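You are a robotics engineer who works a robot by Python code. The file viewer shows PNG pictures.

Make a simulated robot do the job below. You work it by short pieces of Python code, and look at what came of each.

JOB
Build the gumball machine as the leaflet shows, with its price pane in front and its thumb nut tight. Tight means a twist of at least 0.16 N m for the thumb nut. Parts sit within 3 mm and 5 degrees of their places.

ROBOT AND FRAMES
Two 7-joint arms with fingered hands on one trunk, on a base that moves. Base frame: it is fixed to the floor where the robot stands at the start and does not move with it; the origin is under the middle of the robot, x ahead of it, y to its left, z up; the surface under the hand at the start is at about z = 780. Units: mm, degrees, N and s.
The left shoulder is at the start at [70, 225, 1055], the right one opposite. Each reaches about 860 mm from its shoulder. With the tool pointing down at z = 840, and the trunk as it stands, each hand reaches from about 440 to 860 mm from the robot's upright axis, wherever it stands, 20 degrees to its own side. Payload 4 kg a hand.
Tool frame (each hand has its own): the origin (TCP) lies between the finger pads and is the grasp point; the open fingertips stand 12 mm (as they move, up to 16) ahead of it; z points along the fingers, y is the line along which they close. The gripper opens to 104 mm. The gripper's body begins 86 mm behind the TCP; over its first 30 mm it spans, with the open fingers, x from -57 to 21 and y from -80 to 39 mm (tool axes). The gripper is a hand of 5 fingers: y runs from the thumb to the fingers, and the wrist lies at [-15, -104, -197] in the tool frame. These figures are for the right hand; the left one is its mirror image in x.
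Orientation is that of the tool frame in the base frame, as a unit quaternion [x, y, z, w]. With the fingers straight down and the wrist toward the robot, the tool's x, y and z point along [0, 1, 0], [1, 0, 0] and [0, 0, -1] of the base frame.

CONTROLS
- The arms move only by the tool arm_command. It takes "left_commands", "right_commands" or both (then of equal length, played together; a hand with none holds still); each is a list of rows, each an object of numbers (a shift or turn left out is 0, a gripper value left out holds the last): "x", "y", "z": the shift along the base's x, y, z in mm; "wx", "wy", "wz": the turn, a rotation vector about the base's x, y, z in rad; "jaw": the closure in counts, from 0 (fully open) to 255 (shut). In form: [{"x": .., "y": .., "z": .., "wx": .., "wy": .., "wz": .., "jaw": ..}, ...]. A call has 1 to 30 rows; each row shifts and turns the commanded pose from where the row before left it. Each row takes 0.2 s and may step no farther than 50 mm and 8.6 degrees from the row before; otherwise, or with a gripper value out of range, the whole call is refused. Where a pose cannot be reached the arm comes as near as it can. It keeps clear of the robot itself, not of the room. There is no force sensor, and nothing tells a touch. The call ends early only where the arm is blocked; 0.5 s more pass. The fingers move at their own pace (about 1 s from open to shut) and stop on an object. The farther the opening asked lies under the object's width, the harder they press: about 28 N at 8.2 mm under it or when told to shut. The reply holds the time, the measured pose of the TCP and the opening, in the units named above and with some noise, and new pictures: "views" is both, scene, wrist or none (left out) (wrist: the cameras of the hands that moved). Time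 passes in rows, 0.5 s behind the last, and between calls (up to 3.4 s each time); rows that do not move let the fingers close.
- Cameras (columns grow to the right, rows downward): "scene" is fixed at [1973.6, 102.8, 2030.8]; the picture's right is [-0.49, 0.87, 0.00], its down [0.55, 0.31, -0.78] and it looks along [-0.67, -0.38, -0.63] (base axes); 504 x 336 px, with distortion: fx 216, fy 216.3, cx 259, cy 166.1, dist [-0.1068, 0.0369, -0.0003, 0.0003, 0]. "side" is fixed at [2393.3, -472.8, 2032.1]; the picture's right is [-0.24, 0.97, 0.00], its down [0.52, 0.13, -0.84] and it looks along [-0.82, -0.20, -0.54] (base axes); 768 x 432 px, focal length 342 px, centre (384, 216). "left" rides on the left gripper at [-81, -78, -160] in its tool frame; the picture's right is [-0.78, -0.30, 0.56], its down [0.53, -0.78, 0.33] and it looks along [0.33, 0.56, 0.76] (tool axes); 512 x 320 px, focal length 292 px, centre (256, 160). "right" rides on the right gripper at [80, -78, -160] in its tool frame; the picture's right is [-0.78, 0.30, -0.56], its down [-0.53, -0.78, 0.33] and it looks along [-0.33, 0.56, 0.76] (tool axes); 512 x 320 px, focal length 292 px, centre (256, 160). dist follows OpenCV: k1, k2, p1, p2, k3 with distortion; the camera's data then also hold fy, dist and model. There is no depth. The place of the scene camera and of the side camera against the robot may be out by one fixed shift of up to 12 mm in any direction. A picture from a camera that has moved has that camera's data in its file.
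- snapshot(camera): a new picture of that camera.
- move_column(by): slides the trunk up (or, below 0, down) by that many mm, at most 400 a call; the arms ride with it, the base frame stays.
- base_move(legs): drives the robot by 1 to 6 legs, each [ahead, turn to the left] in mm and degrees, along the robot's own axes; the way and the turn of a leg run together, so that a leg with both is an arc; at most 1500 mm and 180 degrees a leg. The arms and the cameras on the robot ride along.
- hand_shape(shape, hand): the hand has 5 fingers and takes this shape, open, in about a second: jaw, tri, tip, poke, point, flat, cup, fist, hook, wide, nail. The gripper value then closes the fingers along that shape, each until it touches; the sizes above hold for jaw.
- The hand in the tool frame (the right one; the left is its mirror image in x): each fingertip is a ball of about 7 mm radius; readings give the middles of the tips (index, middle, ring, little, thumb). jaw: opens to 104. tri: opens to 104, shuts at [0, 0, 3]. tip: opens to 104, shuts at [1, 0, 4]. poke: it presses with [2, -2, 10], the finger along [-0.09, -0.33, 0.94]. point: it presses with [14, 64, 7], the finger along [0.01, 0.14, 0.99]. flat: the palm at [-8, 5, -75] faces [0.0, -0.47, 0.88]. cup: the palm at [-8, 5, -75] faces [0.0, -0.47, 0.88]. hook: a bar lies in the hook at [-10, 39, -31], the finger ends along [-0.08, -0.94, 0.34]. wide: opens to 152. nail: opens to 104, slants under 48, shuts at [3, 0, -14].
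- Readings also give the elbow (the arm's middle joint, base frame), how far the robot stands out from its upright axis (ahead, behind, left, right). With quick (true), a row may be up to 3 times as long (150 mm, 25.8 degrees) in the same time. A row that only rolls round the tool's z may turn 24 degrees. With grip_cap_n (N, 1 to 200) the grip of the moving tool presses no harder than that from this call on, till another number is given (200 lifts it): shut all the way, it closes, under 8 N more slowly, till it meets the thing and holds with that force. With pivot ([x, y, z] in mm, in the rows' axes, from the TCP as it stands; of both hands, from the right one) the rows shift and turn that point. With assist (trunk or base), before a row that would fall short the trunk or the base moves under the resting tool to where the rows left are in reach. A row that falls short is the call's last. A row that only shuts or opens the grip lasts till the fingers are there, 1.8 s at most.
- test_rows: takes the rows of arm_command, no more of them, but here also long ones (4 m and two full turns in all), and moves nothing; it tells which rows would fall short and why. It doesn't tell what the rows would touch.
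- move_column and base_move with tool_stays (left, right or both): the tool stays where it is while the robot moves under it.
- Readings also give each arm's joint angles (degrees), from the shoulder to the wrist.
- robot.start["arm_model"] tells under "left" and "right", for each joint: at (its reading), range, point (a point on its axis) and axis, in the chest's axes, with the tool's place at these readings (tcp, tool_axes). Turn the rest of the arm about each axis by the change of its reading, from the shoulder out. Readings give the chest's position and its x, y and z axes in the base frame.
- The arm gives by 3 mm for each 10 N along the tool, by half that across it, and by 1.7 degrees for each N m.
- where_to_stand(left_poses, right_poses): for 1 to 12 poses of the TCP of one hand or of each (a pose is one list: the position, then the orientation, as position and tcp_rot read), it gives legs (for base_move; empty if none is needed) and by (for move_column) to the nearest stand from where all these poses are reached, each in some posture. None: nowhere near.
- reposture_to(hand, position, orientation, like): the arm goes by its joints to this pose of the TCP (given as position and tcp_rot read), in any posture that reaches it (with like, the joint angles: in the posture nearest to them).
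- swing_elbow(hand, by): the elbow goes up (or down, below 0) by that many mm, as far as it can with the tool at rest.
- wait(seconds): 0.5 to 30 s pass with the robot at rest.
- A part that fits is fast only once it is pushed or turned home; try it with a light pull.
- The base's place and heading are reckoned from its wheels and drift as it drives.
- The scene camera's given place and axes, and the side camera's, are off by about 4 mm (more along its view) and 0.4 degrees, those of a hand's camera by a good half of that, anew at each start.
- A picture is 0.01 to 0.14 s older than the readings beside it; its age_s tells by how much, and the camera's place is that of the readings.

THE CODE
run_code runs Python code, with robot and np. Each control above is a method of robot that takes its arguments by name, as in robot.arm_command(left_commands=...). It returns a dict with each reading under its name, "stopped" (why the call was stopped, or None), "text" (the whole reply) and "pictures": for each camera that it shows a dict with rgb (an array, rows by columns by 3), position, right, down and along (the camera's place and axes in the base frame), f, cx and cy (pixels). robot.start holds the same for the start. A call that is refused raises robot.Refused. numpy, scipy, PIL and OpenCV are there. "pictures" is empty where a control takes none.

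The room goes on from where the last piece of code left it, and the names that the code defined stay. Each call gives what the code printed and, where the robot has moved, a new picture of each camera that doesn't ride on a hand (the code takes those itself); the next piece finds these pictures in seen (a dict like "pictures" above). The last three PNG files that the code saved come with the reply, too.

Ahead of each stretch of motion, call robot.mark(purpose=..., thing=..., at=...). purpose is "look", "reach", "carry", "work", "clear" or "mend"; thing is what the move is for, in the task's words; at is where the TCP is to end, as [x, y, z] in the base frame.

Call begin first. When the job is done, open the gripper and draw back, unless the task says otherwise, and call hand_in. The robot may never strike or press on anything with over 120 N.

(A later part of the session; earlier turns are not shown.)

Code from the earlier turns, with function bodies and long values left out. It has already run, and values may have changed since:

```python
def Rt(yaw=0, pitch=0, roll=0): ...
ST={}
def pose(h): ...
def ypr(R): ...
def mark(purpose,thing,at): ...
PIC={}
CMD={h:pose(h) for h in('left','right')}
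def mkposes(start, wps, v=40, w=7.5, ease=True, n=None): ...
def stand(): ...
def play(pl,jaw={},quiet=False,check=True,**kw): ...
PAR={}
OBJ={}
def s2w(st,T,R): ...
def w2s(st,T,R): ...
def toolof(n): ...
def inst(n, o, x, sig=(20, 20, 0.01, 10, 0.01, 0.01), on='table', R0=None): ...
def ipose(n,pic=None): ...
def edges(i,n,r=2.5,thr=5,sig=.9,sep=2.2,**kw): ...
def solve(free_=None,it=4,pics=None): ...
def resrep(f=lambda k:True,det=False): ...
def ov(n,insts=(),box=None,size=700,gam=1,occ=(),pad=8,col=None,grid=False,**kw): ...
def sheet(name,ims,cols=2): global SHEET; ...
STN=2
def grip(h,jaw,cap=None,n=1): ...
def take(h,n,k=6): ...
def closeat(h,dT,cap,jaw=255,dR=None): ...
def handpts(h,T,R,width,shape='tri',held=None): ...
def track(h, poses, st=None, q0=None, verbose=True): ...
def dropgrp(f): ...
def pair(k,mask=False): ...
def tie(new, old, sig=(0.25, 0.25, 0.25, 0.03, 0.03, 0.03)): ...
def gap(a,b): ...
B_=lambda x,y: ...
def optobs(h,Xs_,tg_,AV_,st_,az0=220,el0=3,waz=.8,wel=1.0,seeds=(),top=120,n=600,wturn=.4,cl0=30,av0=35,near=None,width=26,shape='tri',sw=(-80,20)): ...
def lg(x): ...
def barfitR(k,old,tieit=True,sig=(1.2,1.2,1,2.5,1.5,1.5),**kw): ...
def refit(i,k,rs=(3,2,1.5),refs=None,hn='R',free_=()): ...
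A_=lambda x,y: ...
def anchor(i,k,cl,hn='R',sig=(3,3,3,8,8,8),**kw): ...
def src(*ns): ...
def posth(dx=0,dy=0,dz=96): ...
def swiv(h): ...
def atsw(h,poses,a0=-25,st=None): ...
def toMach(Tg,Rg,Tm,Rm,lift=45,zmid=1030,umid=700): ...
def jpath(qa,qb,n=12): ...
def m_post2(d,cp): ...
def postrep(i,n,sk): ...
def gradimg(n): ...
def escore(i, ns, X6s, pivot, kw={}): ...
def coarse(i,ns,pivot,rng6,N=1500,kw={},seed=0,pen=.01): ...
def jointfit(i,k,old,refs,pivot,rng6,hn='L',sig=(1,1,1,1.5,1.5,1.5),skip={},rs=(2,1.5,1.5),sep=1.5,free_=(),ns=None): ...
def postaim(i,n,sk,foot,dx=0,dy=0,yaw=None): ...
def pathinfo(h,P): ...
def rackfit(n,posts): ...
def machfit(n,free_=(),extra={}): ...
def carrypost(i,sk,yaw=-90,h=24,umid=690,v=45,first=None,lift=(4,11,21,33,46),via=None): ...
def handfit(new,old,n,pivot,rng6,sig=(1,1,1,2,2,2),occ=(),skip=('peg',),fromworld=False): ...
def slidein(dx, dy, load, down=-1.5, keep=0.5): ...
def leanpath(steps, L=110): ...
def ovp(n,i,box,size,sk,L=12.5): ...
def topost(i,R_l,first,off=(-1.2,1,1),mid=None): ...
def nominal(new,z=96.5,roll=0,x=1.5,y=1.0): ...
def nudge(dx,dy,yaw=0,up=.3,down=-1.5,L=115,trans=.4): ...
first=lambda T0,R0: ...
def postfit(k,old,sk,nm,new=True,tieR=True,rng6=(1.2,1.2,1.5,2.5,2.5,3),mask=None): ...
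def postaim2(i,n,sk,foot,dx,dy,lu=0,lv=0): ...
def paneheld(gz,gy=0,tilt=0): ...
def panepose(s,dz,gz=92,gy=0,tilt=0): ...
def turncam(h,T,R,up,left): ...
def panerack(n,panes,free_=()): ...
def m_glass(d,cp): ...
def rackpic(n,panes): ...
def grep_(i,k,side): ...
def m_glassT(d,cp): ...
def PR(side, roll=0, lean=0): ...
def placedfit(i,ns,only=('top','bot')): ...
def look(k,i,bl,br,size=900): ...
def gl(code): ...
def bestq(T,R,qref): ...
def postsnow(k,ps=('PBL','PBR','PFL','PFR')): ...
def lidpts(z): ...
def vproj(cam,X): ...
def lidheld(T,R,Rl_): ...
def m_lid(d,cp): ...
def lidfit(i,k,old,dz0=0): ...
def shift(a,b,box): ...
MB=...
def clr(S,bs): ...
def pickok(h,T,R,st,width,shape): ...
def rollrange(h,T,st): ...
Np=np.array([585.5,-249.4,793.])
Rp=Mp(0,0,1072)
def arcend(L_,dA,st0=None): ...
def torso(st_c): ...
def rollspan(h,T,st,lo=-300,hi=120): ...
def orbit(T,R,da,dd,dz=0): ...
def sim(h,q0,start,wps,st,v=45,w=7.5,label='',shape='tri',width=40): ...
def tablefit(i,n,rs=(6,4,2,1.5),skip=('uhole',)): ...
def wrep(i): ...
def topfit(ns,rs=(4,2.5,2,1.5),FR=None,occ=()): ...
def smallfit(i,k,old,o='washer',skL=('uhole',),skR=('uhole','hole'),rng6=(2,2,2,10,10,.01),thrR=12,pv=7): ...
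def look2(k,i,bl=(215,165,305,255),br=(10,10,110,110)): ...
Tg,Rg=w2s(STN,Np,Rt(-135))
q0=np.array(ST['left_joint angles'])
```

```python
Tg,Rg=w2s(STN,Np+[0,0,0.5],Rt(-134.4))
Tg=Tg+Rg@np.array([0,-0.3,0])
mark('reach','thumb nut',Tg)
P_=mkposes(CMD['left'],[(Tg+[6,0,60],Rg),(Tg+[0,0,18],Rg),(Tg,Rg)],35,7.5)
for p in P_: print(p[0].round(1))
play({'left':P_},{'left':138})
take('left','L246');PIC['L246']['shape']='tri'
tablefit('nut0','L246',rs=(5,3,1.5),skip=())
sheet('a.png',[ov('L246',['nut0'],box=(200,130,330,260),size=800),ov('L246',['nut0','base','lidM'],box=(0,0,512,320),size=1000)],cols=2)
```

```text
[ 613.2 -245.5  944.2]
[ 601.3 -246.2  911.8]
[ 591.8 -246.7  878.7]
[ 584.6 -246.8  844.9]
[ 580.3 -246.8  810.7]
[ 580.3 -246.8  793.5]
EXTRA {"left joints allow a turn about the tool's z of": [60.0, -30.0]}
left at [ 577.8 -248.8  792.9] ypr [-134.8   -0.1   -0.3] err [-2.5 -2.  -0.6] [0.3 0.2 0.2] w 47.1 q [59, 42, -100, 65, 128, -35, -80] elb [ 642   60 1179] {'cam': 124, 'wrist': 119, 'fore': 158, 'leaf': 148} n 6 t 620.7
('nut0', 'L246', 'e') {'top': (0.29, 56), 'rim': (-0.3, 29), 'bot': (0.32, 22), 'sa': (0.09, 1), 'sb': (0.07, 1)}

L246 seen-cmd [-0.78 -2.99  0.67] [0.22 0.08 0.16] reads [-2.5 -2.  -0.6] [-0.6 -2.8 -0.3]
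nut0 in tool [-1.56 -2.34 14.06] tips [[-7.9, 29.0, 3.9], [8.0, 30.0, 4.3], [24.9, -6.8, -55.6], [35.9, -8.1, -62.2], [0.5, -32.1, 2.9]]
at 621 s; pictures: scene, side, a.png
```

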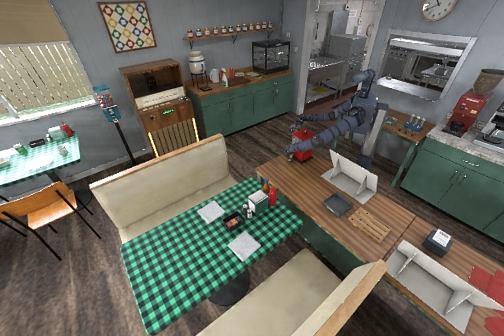

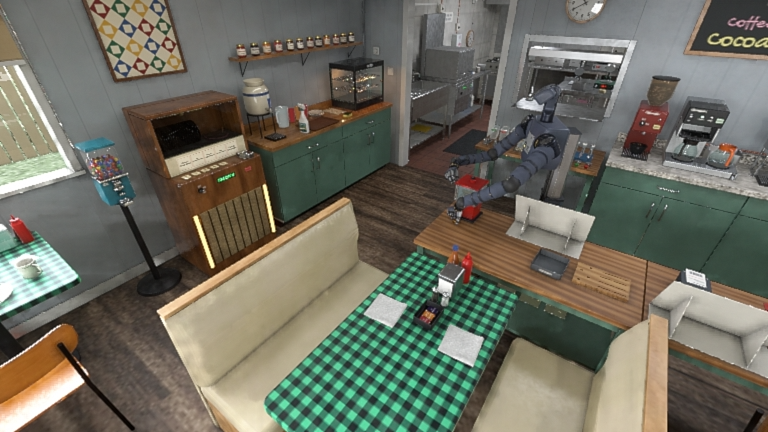

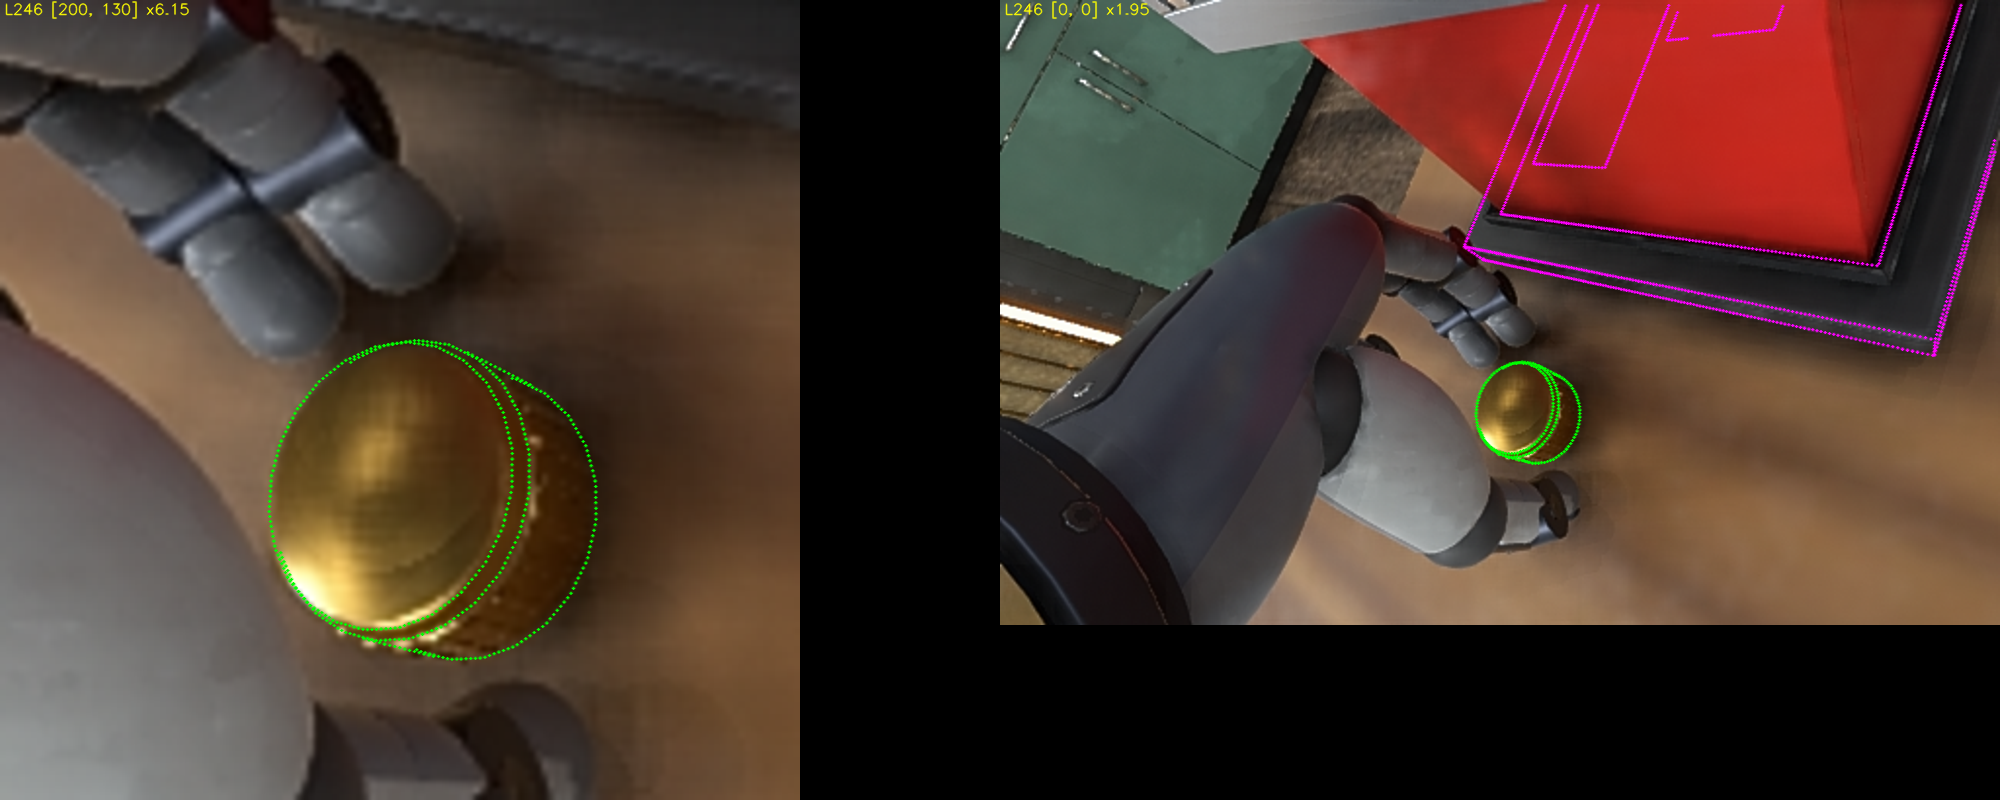

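```python
closeat('left',CMD['left'][1]@np.array([-1.2,-1.6,1.0]),16)
if ST['left_gripper_width']>34: grip('left',255,16,n=2)
take('left','L247');PIC['L247']['shape']='tri'
dropgrp(lambda q:q[0]=='n247')
Tt,Rt_=toolof('L246');Tn,Rn=ipose('nut0','L246')
inst('n247','nut',[0,-0.5,13,0,0,0],(1.5,1.5,1.5,.01,3,3),on='@L247',R0=Rt_.T@Rn)
for r_ in (4,2.5,1.5,1.5):
    edges('n247','L247',r=r_,sep=1.5,thr=4);solve(['p_n247'],pics=['L247'],it=2)
resrep(lambda q:q[0]=='n247',det=True);wrep('n247');print(pose('left')[0]-CMD['left'][0])
sheet('a.png',[ov('L247',['n247'],box=(200,130,330,260),size=800),ov('L247',[],box=(200,130,330,260),size=800,gam=.6)],cols=2)
```

```text
left w 24.6 [[-9.1, 17.5, 4.2], [9.4, 19.7, 3.3], [24.8, -6.5, -59.9], [35.3, -7.2, -65.6], [0.6, -20.7, 2.1]] t 622.6 None
('n247', 'L247', 'e') {'top': (0.44, 31), 'rim': (-0.47, 24), 'bot': (0.08, 19), 'sa': (-0.1, 1)}

n247 bottom centre in tool [-0.34 -0.99 13.66] axis [ 0.02 -0.02  1.  ] tilt 1.8
[-1.78 -1.46  0.4 ]
at 623 s; pictures: scene, side, a.png
```

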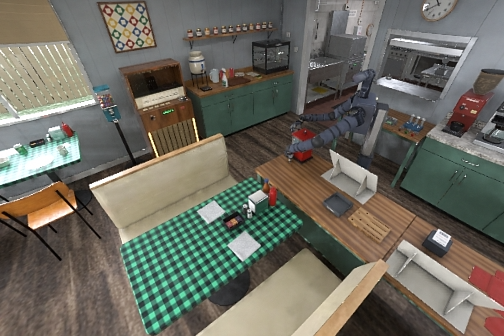

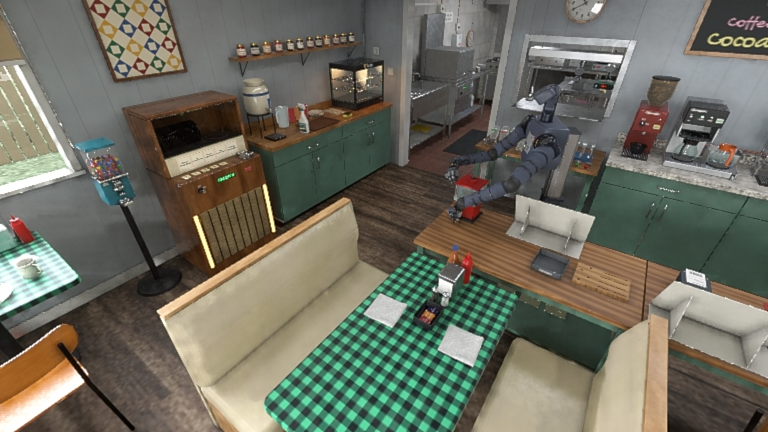

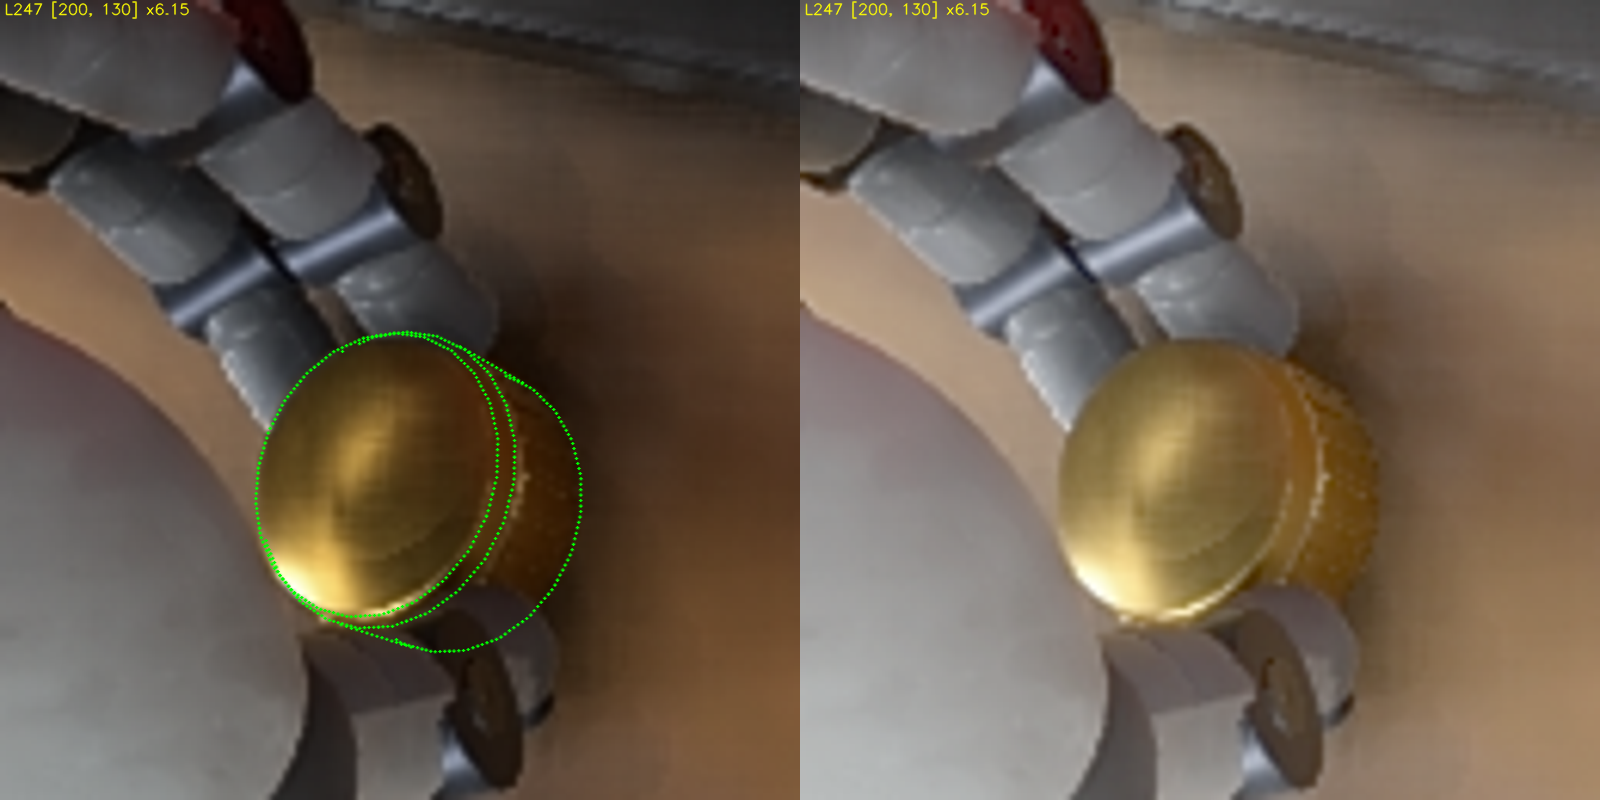

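```python
q0=np.array(ST['left_joint angles']);T0_,R0_=CMD['left']
Rc=w2s(STN,Rp,Rt(0))[0];print('rod in cmd frame',Rc,' washer seat cmd',PIC['L244']['cmd'][0])
for yend in (-90,-75,-60,-45):
    w1=[(T0_+[0,0,18],R0_),(T0_+[8,0,65],R0_),(np.array([618,-245,960.]),Rt(-135)),(Rc+[140,-10,30],Rt(-125)),(Rc+[25,0,32],Rt(yend-8)),(Rc+[0,0,19],Rt(yend))]
    q1,p1=sim('left',q0,CMD['left'],w1,stand(),label='carry %d'%yend,shape='tri',width=25)
    P_=[(Rc+[0,0,10],Rt(y)) for y in np.arange(yend,-331,-15)]
    o=track('left',P_,q0=q1,verbose=False)
    if yend in(-75,-45):
        for y,x in zip(np.arange(yend,-331,-15),o): print(y,x[0].round().astype(int),int(x[1]),x[2].round().astype(int))
```

```text
rod in cmd frame [ 449.53 -218.06 1072.  ]  washer seat cmd [ 446.67 -217.6  1043.53]
carry -90 n 13 end [93, 57, -99, 133, 55, -62, 59] min mg 11 max step 23 elb z 1196 1330 arm clr 74 hand clr 14
carry -75 n 15 end [102, 51, -109, 135, 51, -69, 82] min mg 9 max step 20 elb z 1196 1354 arm clr 74 hand clr 14
-75 [ 100   51 -109  135   49  -69   82] 9 [ 677   72 1347]
-90 [ 100   55 -109  133   54  -57   63] 10 [ 683   98 1344]
-105 [ 103   57 -112  130   65  -46   40] 14 [ 684  112 1349]
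-120 [ 101   58 -110  125   81  -42   12] 19 [ 686  116 1343]
-135 [  98   58 -106  119   99  -44  -17] 24 [ 685  111 1335]
-150 [  94   55 -102  113  112  -51  -40] 30 [ 684   97 1325]
-165 [ 90  52 -97 107 119 -60 -57] 36 [ 679   77 1314]
-180 [ 89  48 -95 101 124 -70 -72] 40 [ 672   52 1310]
-195 [ 88  43 -94  96 125 -80 -84] 35 [ 663   27 1306]
-210 [ 89  38 -95  92 126 -88 -96] 26 [ 651    2 1308]
-225 [  89   34  -95   89  125  -96 -107] 19 [ 638  -20 1310]
-240 [  93   29 -100   87  125 -100 -120] 14 [ 624  -40 1325]
-255 [ 100   24 -111   87  127 -100 -134] 15 [ 605  -59 1362]
-270 [ 104   20 -117   89  126 -100 -147] 14 [ 586  -73 1385]
-285 [ 107   17 -119   91  121 -101 -158] 14 [ 574  -80 1397]
-300 [ 104   18 -114   96  112 -105 -165] 6 [ 577  -81 1384]
-315 [ 103   19 -112  101  103 -108 -174] -2 [ 580  -80 1378]
-330 [ 121    8 -132  106  -70   86   -9] 14 [ 522  -84 1472]
carry -60 n 17 end [103, 44, -110, 135, 51, -79, 100] min mg 9 max step 18 elb z 1196 1367 arm clr 74 hand clr 14
carry -45 n 19 end [100, 39, -107, 133, 55, -92, 114] min mg 11 max step 16 elb z 1196 1360 arm clr 74 hand clr 14
-45 [  99   39 -107  133   53  -91  114] 11 [ 653   10 1350]
-60 [  99   45 -108  135   49  -81   99] 9 [ 667   41 1348]
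-75 [ 100   51 -109  135   49  -69   82] 9 [ 677   72 1347]
-90 [ 100   55 -109  133   54  -57   63] 10 [ 683   98 1344]
-105 [ 103   57 -112  130   65  -46   40] 14 [ 684  112 1349]
-120 [ 101   58 -110  125   81  -42   12] 19 [ 686  116 1343]
-135 [  98   58 -106  119   99  -44  -17] 24 [ 685  111 1335]
-150 [  94   55 -102  113  112  -51  -40] 30 [ 684   97 1325]
-165 [ 90  52 -97 107 119 -60 -57] 36 [ 679   77 1314]
-180 [ 89  48 -95 101 124 -70 -72] 40 [ 672   52 1310]
-195 [ 88  43 -94  96 125 -80 -84] 35 [ 663   27 1306]
-210 [ 89  38 -95  92 126 -88 -96] 26 [ 651    2 1308]
-225 [  89   34  -95   89  125  -96 -107] 19 [ 638  -20 1310]
-240 [  93   29 -100   87  125 -100 -120] 14 [ 624  -40 1325]
-255 [ 100   24 -111   87  127 -100 -134] 15 [ 605  -59 1362]
-270 [ 104   20 -117   89  126 -100 -147] 14 [ 586  -73 1385]
-285 [ 107   17 -119   91  121 -101 -158] 14 [ 574  -80 1397]
-300 [ 104   18 -114   96  112 -105 -165] 6 [ 577  -81 1384]
-315 [ 103   19 -112  101  103 -108 -174] -2 [ 580  -80 1378]
-330 [ 121    8 -132  106  -70   86   -9] 14 [ 522  -84 1472]
at 623 s; pictures: none, as the robot has not moved
```

```python
T0_,R0_=CMD['left']
Rc2=Rc+[-1.0,2.0,0]
Te=Rc2+[0,0,20]-Rt(-60)@np.array([-0.3,-1.0,0])
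w1=[(T0_+[0,0,18],R0_),(T0_+[8,0,65],R0_),(np.array([618,-245,960.]),Rt(-134)),(Rc+[135,-10,30],Rt(-122)),(Te+[20,0,12],Rt(-68)),(Te,Rt(-60))]
P_=mkposes(CMD['left'],w1,40,7.5)
held=np.array([[0,0,5,19.]])
for p in P_:
    pw=s2w(STN,*p);print(p[0].round(),ypr(p[1]).round(),round(clr(handpts('left',*pw,25,'tri',held),MB[::2])),round(clr(handpts('left',*pw,25,'tri'),MB[1:2])))
mark('carry','thumb nut',Te+[0,0,-8])
play({'left':P_})
pair(248);tie('R248','R245')
sheet('a.png',[ov('L248',['lidM','washM'],box=(200,130,330,260),size=700),ov('R248',['base'],box=(0,0,120,120),size=700,gam=.6)],cols=2)
```

```text
[ 581. -245.  812.] [-135.   -0.    0.] 20 117
[ 587. -245.  850.] [-135.   -0.    0.] 20 113
[ 597. -245.  887.] [-135.   -0.    0.] 25 116
[ 611. -245.  923.] [-134.   -0.    0.] 39 111
[ 618. -245.  960.] [-134.   -0.    0.] 46 112
[ 615. -243.  999.] [-131.   -0.    0.] 44 107
[ 609. -239. 1036.] [-129.   -0.    0.] 47 101
[ 600. -234. 1073.] [-126.   -0.    0.] 55 96
[ 584. -228. 1102.] [-121.   -0.    0.] 64 90
[ 572. -226. 1103.] [-114.   -0.    0.] 57 82
[ 558. -223. 1103.] [-107.   -0.    0.] 51 71
[ 543. -221. 1103.] [-100.   -0.    0.] 47 59
[ 527. -220. 1104.] [-92.  -0.   0.] 46 46
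[ 510. -218. 1104.] [-85.  -0.   0.] 46 34
[ 493. -217. 1104.] [-78.  -0.   0.] 46 24
[ 476. -217. 1104.] [-71.  -0.   0.] 46 18
[ 458. -217. 1099.] [-64.  -0.   0.] 41 12
[ 449. -217. 1092.] [-60.  -0.   0.] 34 6
EXTRA {"left joints allow a turn about the tool's z of": [250.0, -80.0]}
left at [ 448.1 -218.6 1093. ] ypr [-60.3   0.1  -0. ] err [-1.1 -1.9  1. ] [-0.1 -0.1 -0.3] w 24.4 q [104, 44, -109, 135, 52, -80, 99] elb [ 665   43 1363] {'cam': 181, 'wrist': 79, 'fore': 171, 'leaf': 247} n 18 t 626.7
at 627 s; pictures: scene, side, a.png
```

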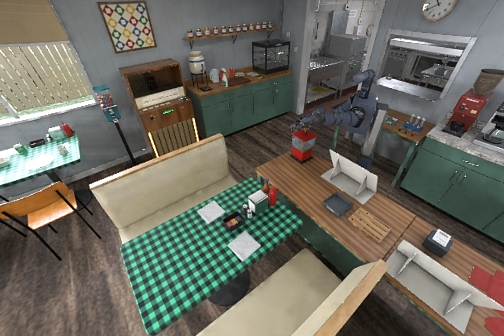

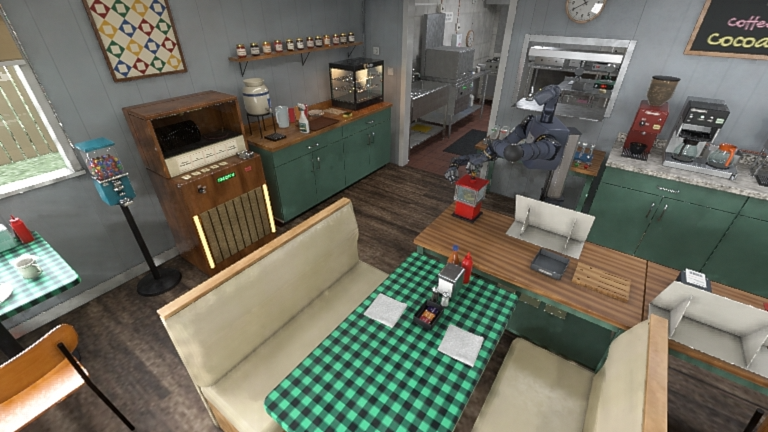

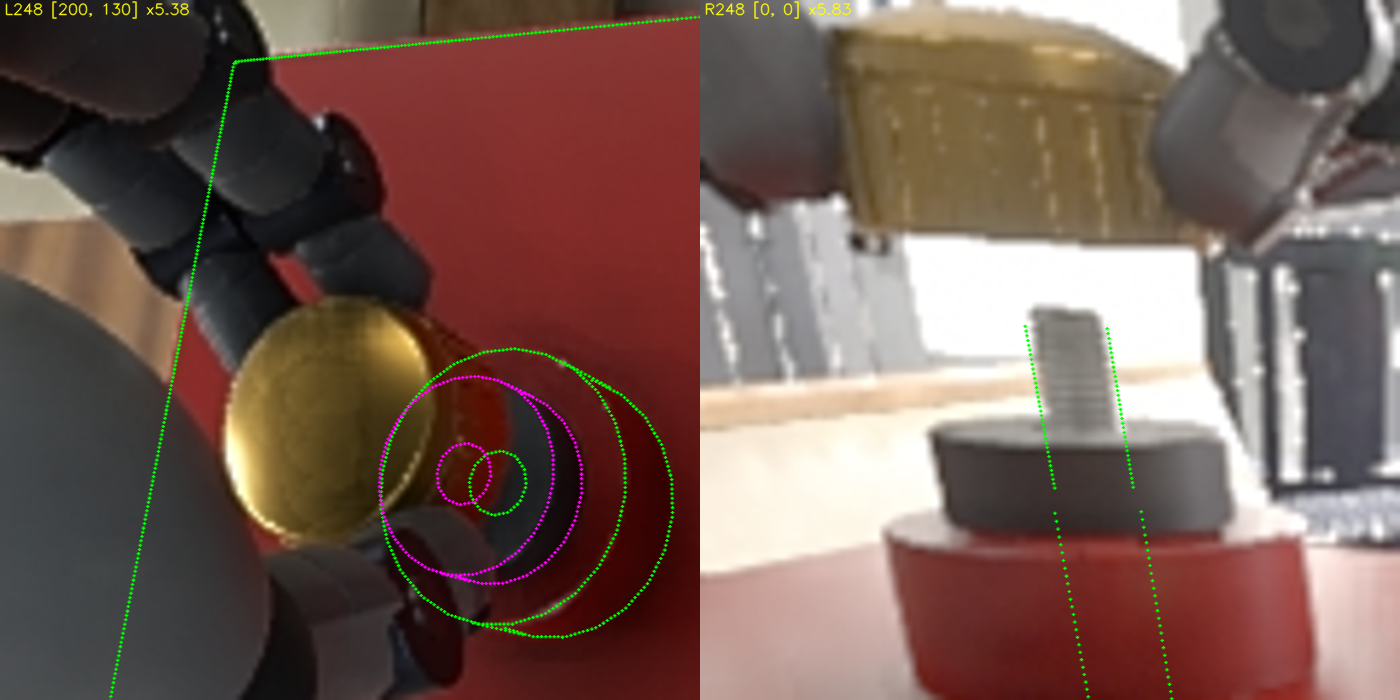

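```python
def look3(k,i): sheet('a.png',[ov('L%d'%k,[i],box=(225,165,315,255),size=600),ov('R%d'%k,[i,'base'],box=(0,0,110,110),size=600),ov('R%d'%k,[],box=(0,0,110,110),size=600,gam=.7)],cols=3)
smallfit('n248',248,'n247',o='nut',skL=(),skR=('top','rim'),pv=9);look3(248,'n248')
```

```text
coarse [ 0.34 -0.67 -0.67  5.42  5.24  0.01] gain 1.06
('n248', 'L248', 'e') {'top': (-0.15, 27), 'rim': (-0.8, 6), 'bot': (0.0, 25), 'sa': (1.27, 2)}
('n248', 'R248', 'e') {'bot': (0.03, 75), 'sa': (-0.05, 2), 'sb': (-0.07, 4)}

L248 seen-cmd [ 0.44 -2.2   0.03] [-0.05 -0.03 -0.38] reads [-1.1 -1.9  1. ] [ 0.4 -2.3  2. ]
n248 bottom centre in tool [-0.6  -1.37 13.73] axis [-0.03 -0.01  1.  ] tilt 1.6
bottom centre over rod top [-0.99 -0.07  4.96] lean toward x,y [1.4 0.5]
at 627 s; pictures: a.png
```

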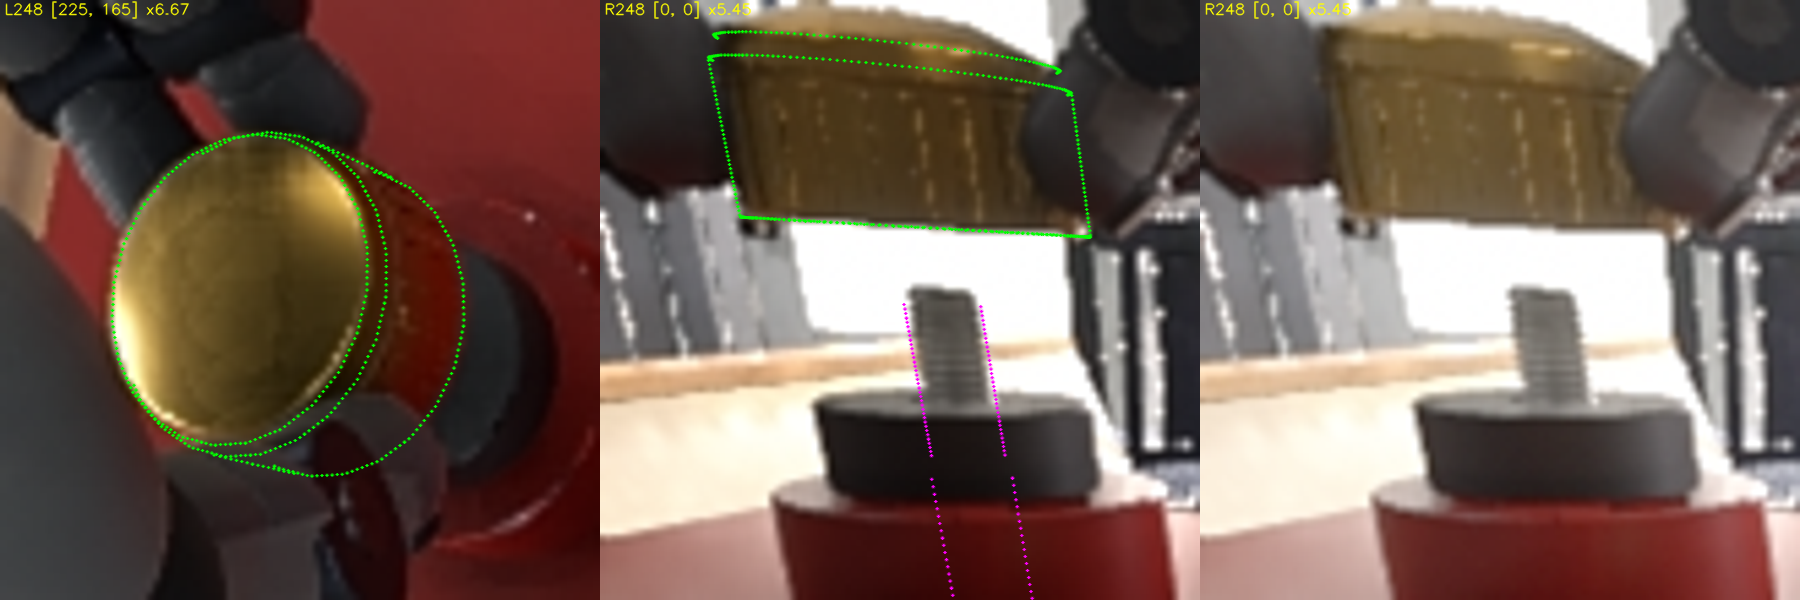

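```python
T0_,R0_=CMD['left']
d=np.array([0.8,0.0,0])
P_=[(T0_+d+[0,0,-z],R0_) for z in (2.5,5,7.5)]
play({'left':P_})
pair(249);tie('R249','R248');smallfit('n249',249,'n248',o='nut',skL=(),skR=('top','rim'),pv=9);look3(249,'n249')
```

```text
EXTRA {"left joints allow a turn about the tool's z of": [250.0, -80.0]}
left at [ 449.8 -217.2 1085. ] ypr [-59.9   0.1  -0.1] err [-0.3 -0.4  0.5] [-0.2  0.1  0.1] w 24.5 q [103, 44, -110, 135, 51, -80, 100] elb [ 665   42 1357] {'cam': 174, 'wrist': 72, 'fore': 165, 'leaf': 240} n 3 t 628.1
coarse [-0.46 -1.28 -0.03  2.1   2.13 -0.  ] gain 1.05
('n249', 'L249', 'e') {'top': (-0.58, 26), 'rim': (1.63, 3), 'bot': (-0.08, 26), 'sa': (0.7, 2)}
('n249', 'R249', 'e') {'bot': (0.04, 73), 'sa': (-1.3, 2), 'sb': (0.11, 4)}

L249 seen-cmd [ 0.52 -1.72  0.57] [-0.1   0.04  0.11] reads [-0.3 -0.4  0.5] [-0.8 -1.3  0.2]
n249 bottom centre in tool [-0.63 -1.19 13.84] axis [-0.06 -0.01  1.  ] tilt 3.2
bottom centre over rod top [-0.08  0.25 -2.11] lean toward x,y [2.9 1.4]
at 628 s; pictures: scene, side, a.png
```

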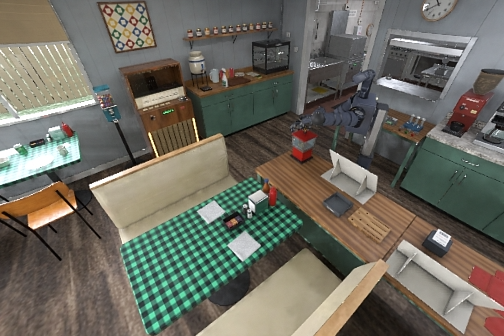

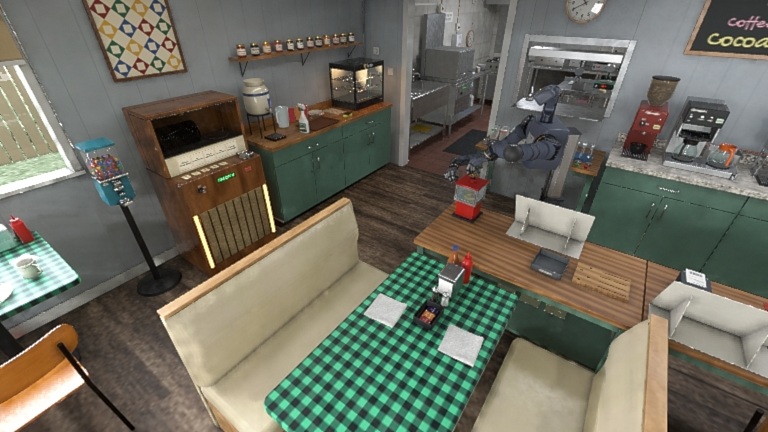

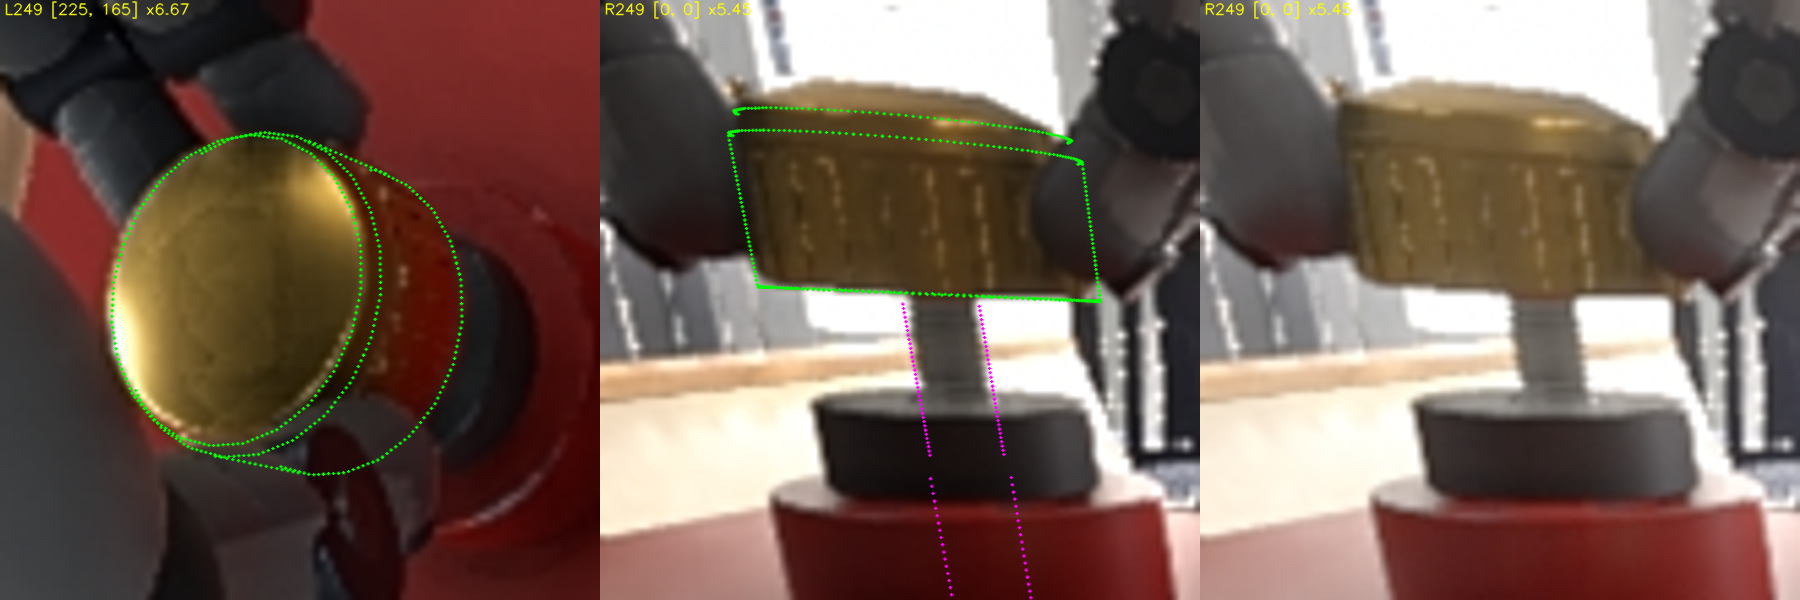

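```python
T0_,R0_=CMD['left']
play({'left':[(T0_+[0,0,-z],R0_) for z in (2,4)]})
pair(250);tie('R250','R249');smallfit('n250',250,'n248',o='nut',skL=(),skR=('top','rim'),pv=9);look3(250,'n250')
print(shift('R249','R250',(30,80,110,125)),shift('L249','L250',(243,187,282,232)))
```

```text
EXTRA {"left joints allow a turn about the tool's z of": [250.0, -80.0]}
left at [ 449.  -218.8 1082. ] ypr [-59.9   0.2  -0.1] err [-1.1 -2.1  1.5] [-0.3  0.   0.1] w 24.5 q [102, 44, -110, 135, 50, -80, 100] elb [ 665   40 1354] {'cam': 172, 'wrist': 68, 'fore': 161, 'leaf': 238} n 2 t 628.9
coarse [-0.73 -1.08 -0.35  5.31  3.05  0.  ] gain 1.11
('n250', 'L250', 'e') {'top': (-0.33, 24), 'rim': (1.69, 6), 'bot': (-0.29, 25)}
('n250', 'R250', 'e') {'bot': (0.01, 70), 'sa': (-1.19, 1), 'sb': (0.13, 6)}

L250 seen-cmd [ 0.45 -1.41  0.7 ] [-0.16 -0.02  0.09] reads [-1.1 -2.1  1.5] [ 0.3 -1.8  1.4]
n250 bottom centre in tool [-1.11 -0.61 13.69] axis [-0.07 -0.01  1.  ] tilt 4.2
bottom centre over rod top [-0.25 -0.2  -5.83] lean toward x,y [3.8 1.9]
(array([-0.42, -0.13]), 0.993) (array([ 0.02, -0.44]), 0.975)
at 629 s; pictures: scene, side, a.png
```

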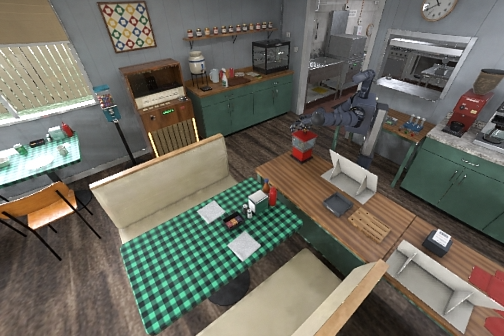

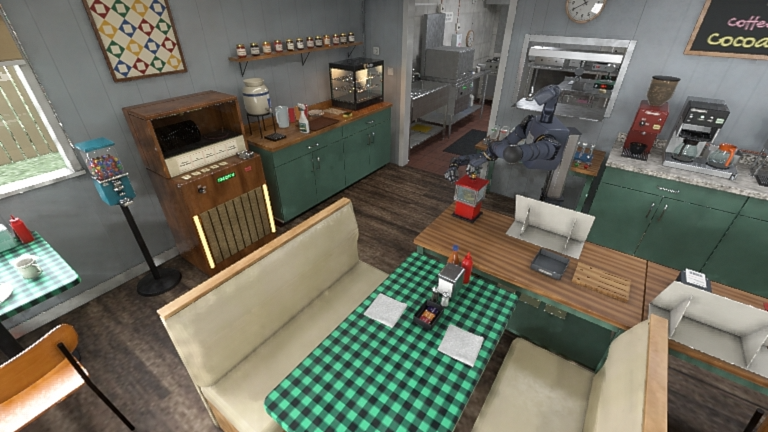

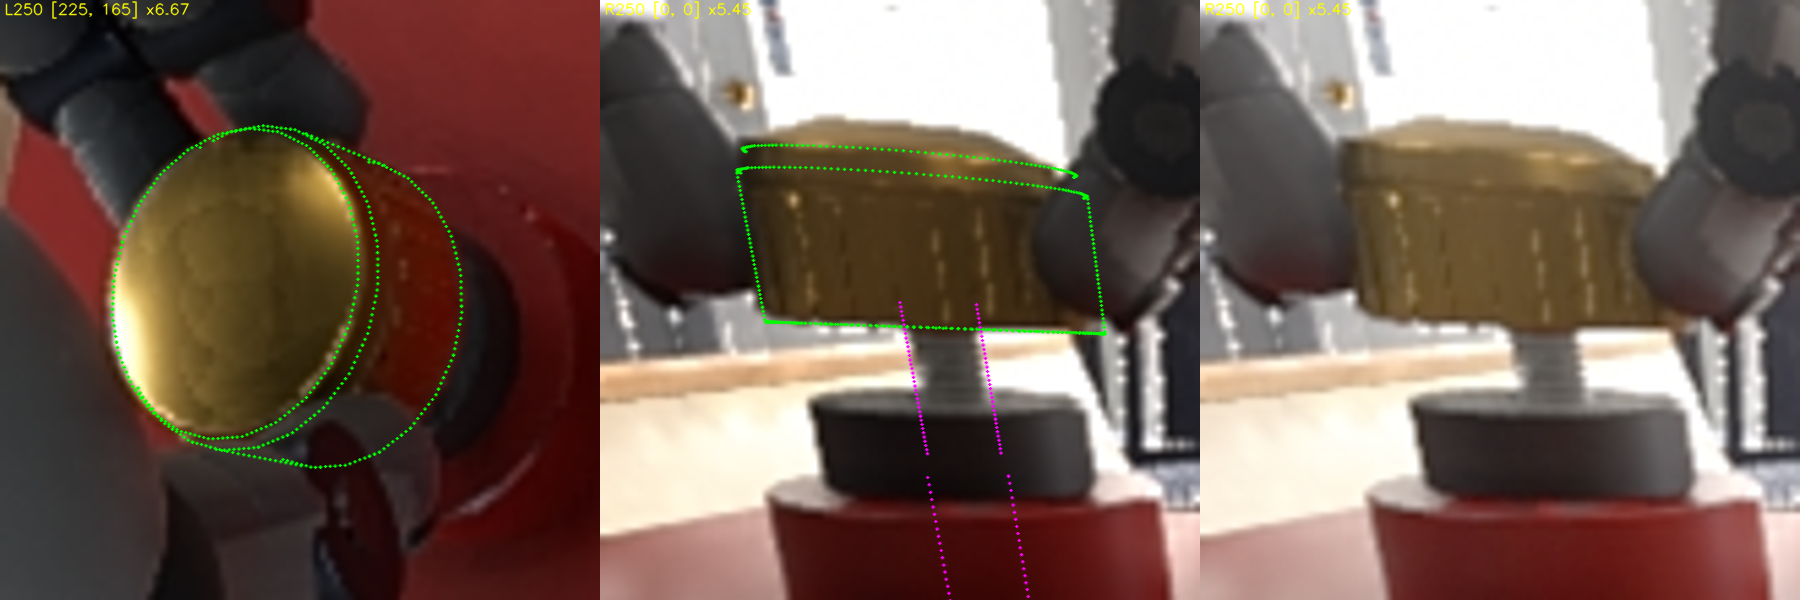

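```python
T0_,R0_=CMD['left']
play({'left':[(T0_+[0,-0.3,-z],R0_) for z in (2,4)]})
pair(251);tie('R251','R250');smallfit('n251',251,'n248',o='nut',skL=(),skR=('top','rim'),pv=9);look3(251,'n251')
print(shift('R248','R251',(30,85,110,125)),shift('L250','L251',(243,187,282,232)))
```

```text
EXTRA {"left joints allow a turn about the tool's z of": [250.0, -80.0]}
left at [ 450.  -220.  1079.3] ypr [-59.9   0.3  -0. ] err [-0.1 -2.9  2.8] [-0.3 -0.2  0.1] w 24.4 q [102, 44, -111, 134, 49, -79, 101] elb [ 663   40 1359] {'cam': 169, 'wrist': 65, 'fore': 158, 'leaf': 238} n 2 t 629.6
coarse [-0.38 -1.34 -0.68  5.14  0.88 -0.01] gain 1.12
('n251', 'L251', 'e') {'top': (-0.57, 23), 'rim': (0.61, 18), 'bot': (-0.58, 26), 'sa': (0.18, 1)}
('n251', 'R251', 'e') {'bot': (0.02, 63), 'sa': (-0.66, 3), 'sb': (0.05, 5)}

L251 seen-cmd [ 0.41 -2.    1.83] [-0.23 -0.14  0.02] reads [-0.1 -2.9  2.8] [-0.3 -2.   2.9]
n251 bottom centre in tool [-0.2  -1.   14.15] axis [-0.09 -0.03  0.99] tilt 5.6
bottom centre over rod top [ 0.35 -0.3  -9.16] lean toward x,y [5.2 1.9]
(array([0.7 , 0.13]), 0.993) (array([-0.41, -0.03]), 0.979)
at 630 s; pictures: scene, side, a.png
```

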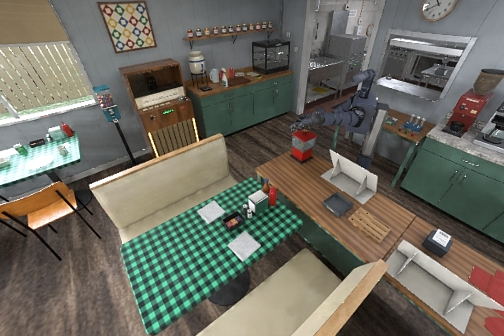

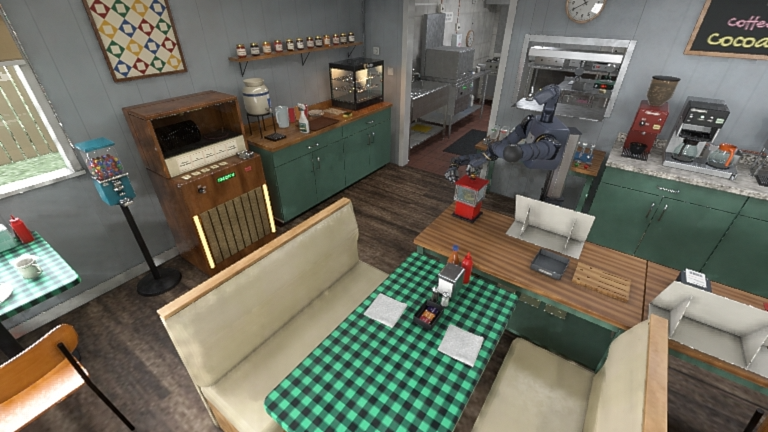

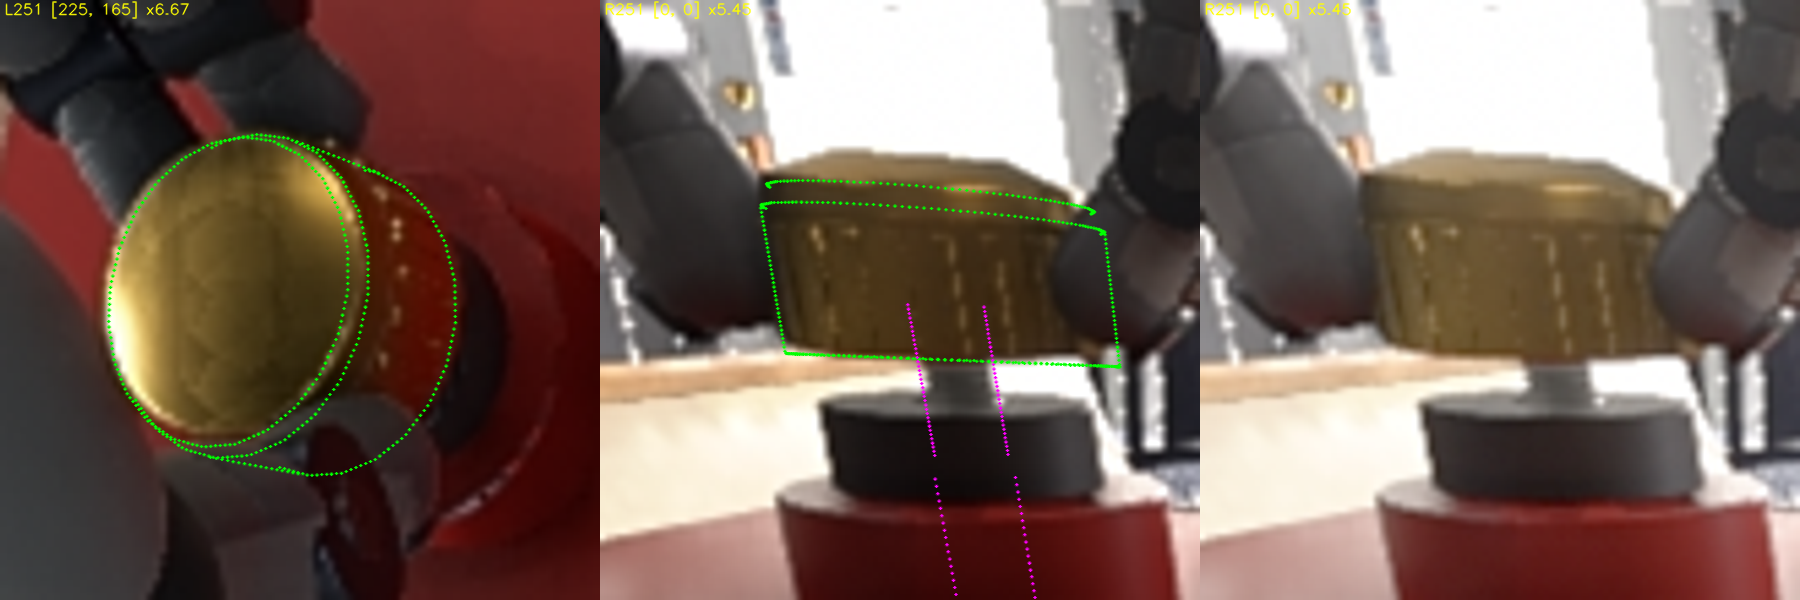

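```python
NO=np.array([-0.5,-1.1,0]);YAW=-60.
def npose(c,y): return (np.array(c,float)-Rt(y)@NO,Rt(y))
def ncen(): return CMD['left'][0]+CMD['left'][1]@NO
def turn(y1,c1,w=8.4,jaw=None,**kw):
    global YAW
    c0=ncen();N=int(np.ceil(abs(y1-YAW)/w+1));k=np.ones(N);k[0]=k[-1]=.5;s=np.cumsum(k)/k.sum()
    P_=[npose(c0+(np.array(c1)-c0)*x,YAW+(y1-YAW)*x) for x in s]
    r=play({'left':P_},{} if jaw is None else {'left':jaw},**kw);YAW=y1;return r
print(ncen(),ypr(CMD['left'][1]))
c=ncen();c1=np.array([448.8,-216.4,c[2]-0.2])
mark('work','thumb nut',c1)
turn(-150,c1)
pair(252);tie('R252','R251');smallfit('n252',252,'n248',o='nut',skL=(),skR=('top','rim'),pv=9);look3(252,'n252')
print(shift('R248','R252',(30,85,110,125)),shift('R248','R252',(100,130,330,300)))
```

```text
[ 449.1  -216.38 1076.5 ] [-60.  -0.   0.]
EXTRA {"left joints allow a turn about the tool's z of": [160.0, -170.0]}
left at [ 448.3 -217.9 1078.5] ypr [-149.9    0.     0.2] err [ 0.2 -0.6  2.2] [-0.1 -0.1  0.1] w 24.0 q [101, 54, -110, 113, 116, -46, -42] elb [ 681   92 1350] {'cam': 166, 'wrist': 64, 'fore': 157, 'leaf': 264} n 12 t 632.5
coarse [ 0.39 -0.05  0.76 -2.63  1.1  -0.  ] gain 1.10
('n252', 'L252', 'e') {'top': (0.7, 29), 'rim': (-0.42, 20), 'bot': (-0.04, 27), 'sa': (-0.16, 1)}
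('n252', 'R252', 'e') {'bot': (0.03, 37), 'sa': (0.1, 14), 'sb': (-0.55, 3)}

L252 seen-cmd [-1.29 -2.35  1.63] [-0.11 -0.01 -0.12] reads [ 0.2 -0.6  2.2] [-0.3 -2.2  3.1]
n252 bottom centre in tool [-0.02 -1.45 13.  ] axis [-0.    0.04  1.  ] tilt 2.0
bottom centre over rod top [-1.43 -1.01 -8.4 ] lean toward x,y [1.8 1. ]
(array([-0.1 , -0.07]), 0.996) (array([-0.02,  0.02]), 0.999)
at 632 s; pictures: scene, side, a.png
```

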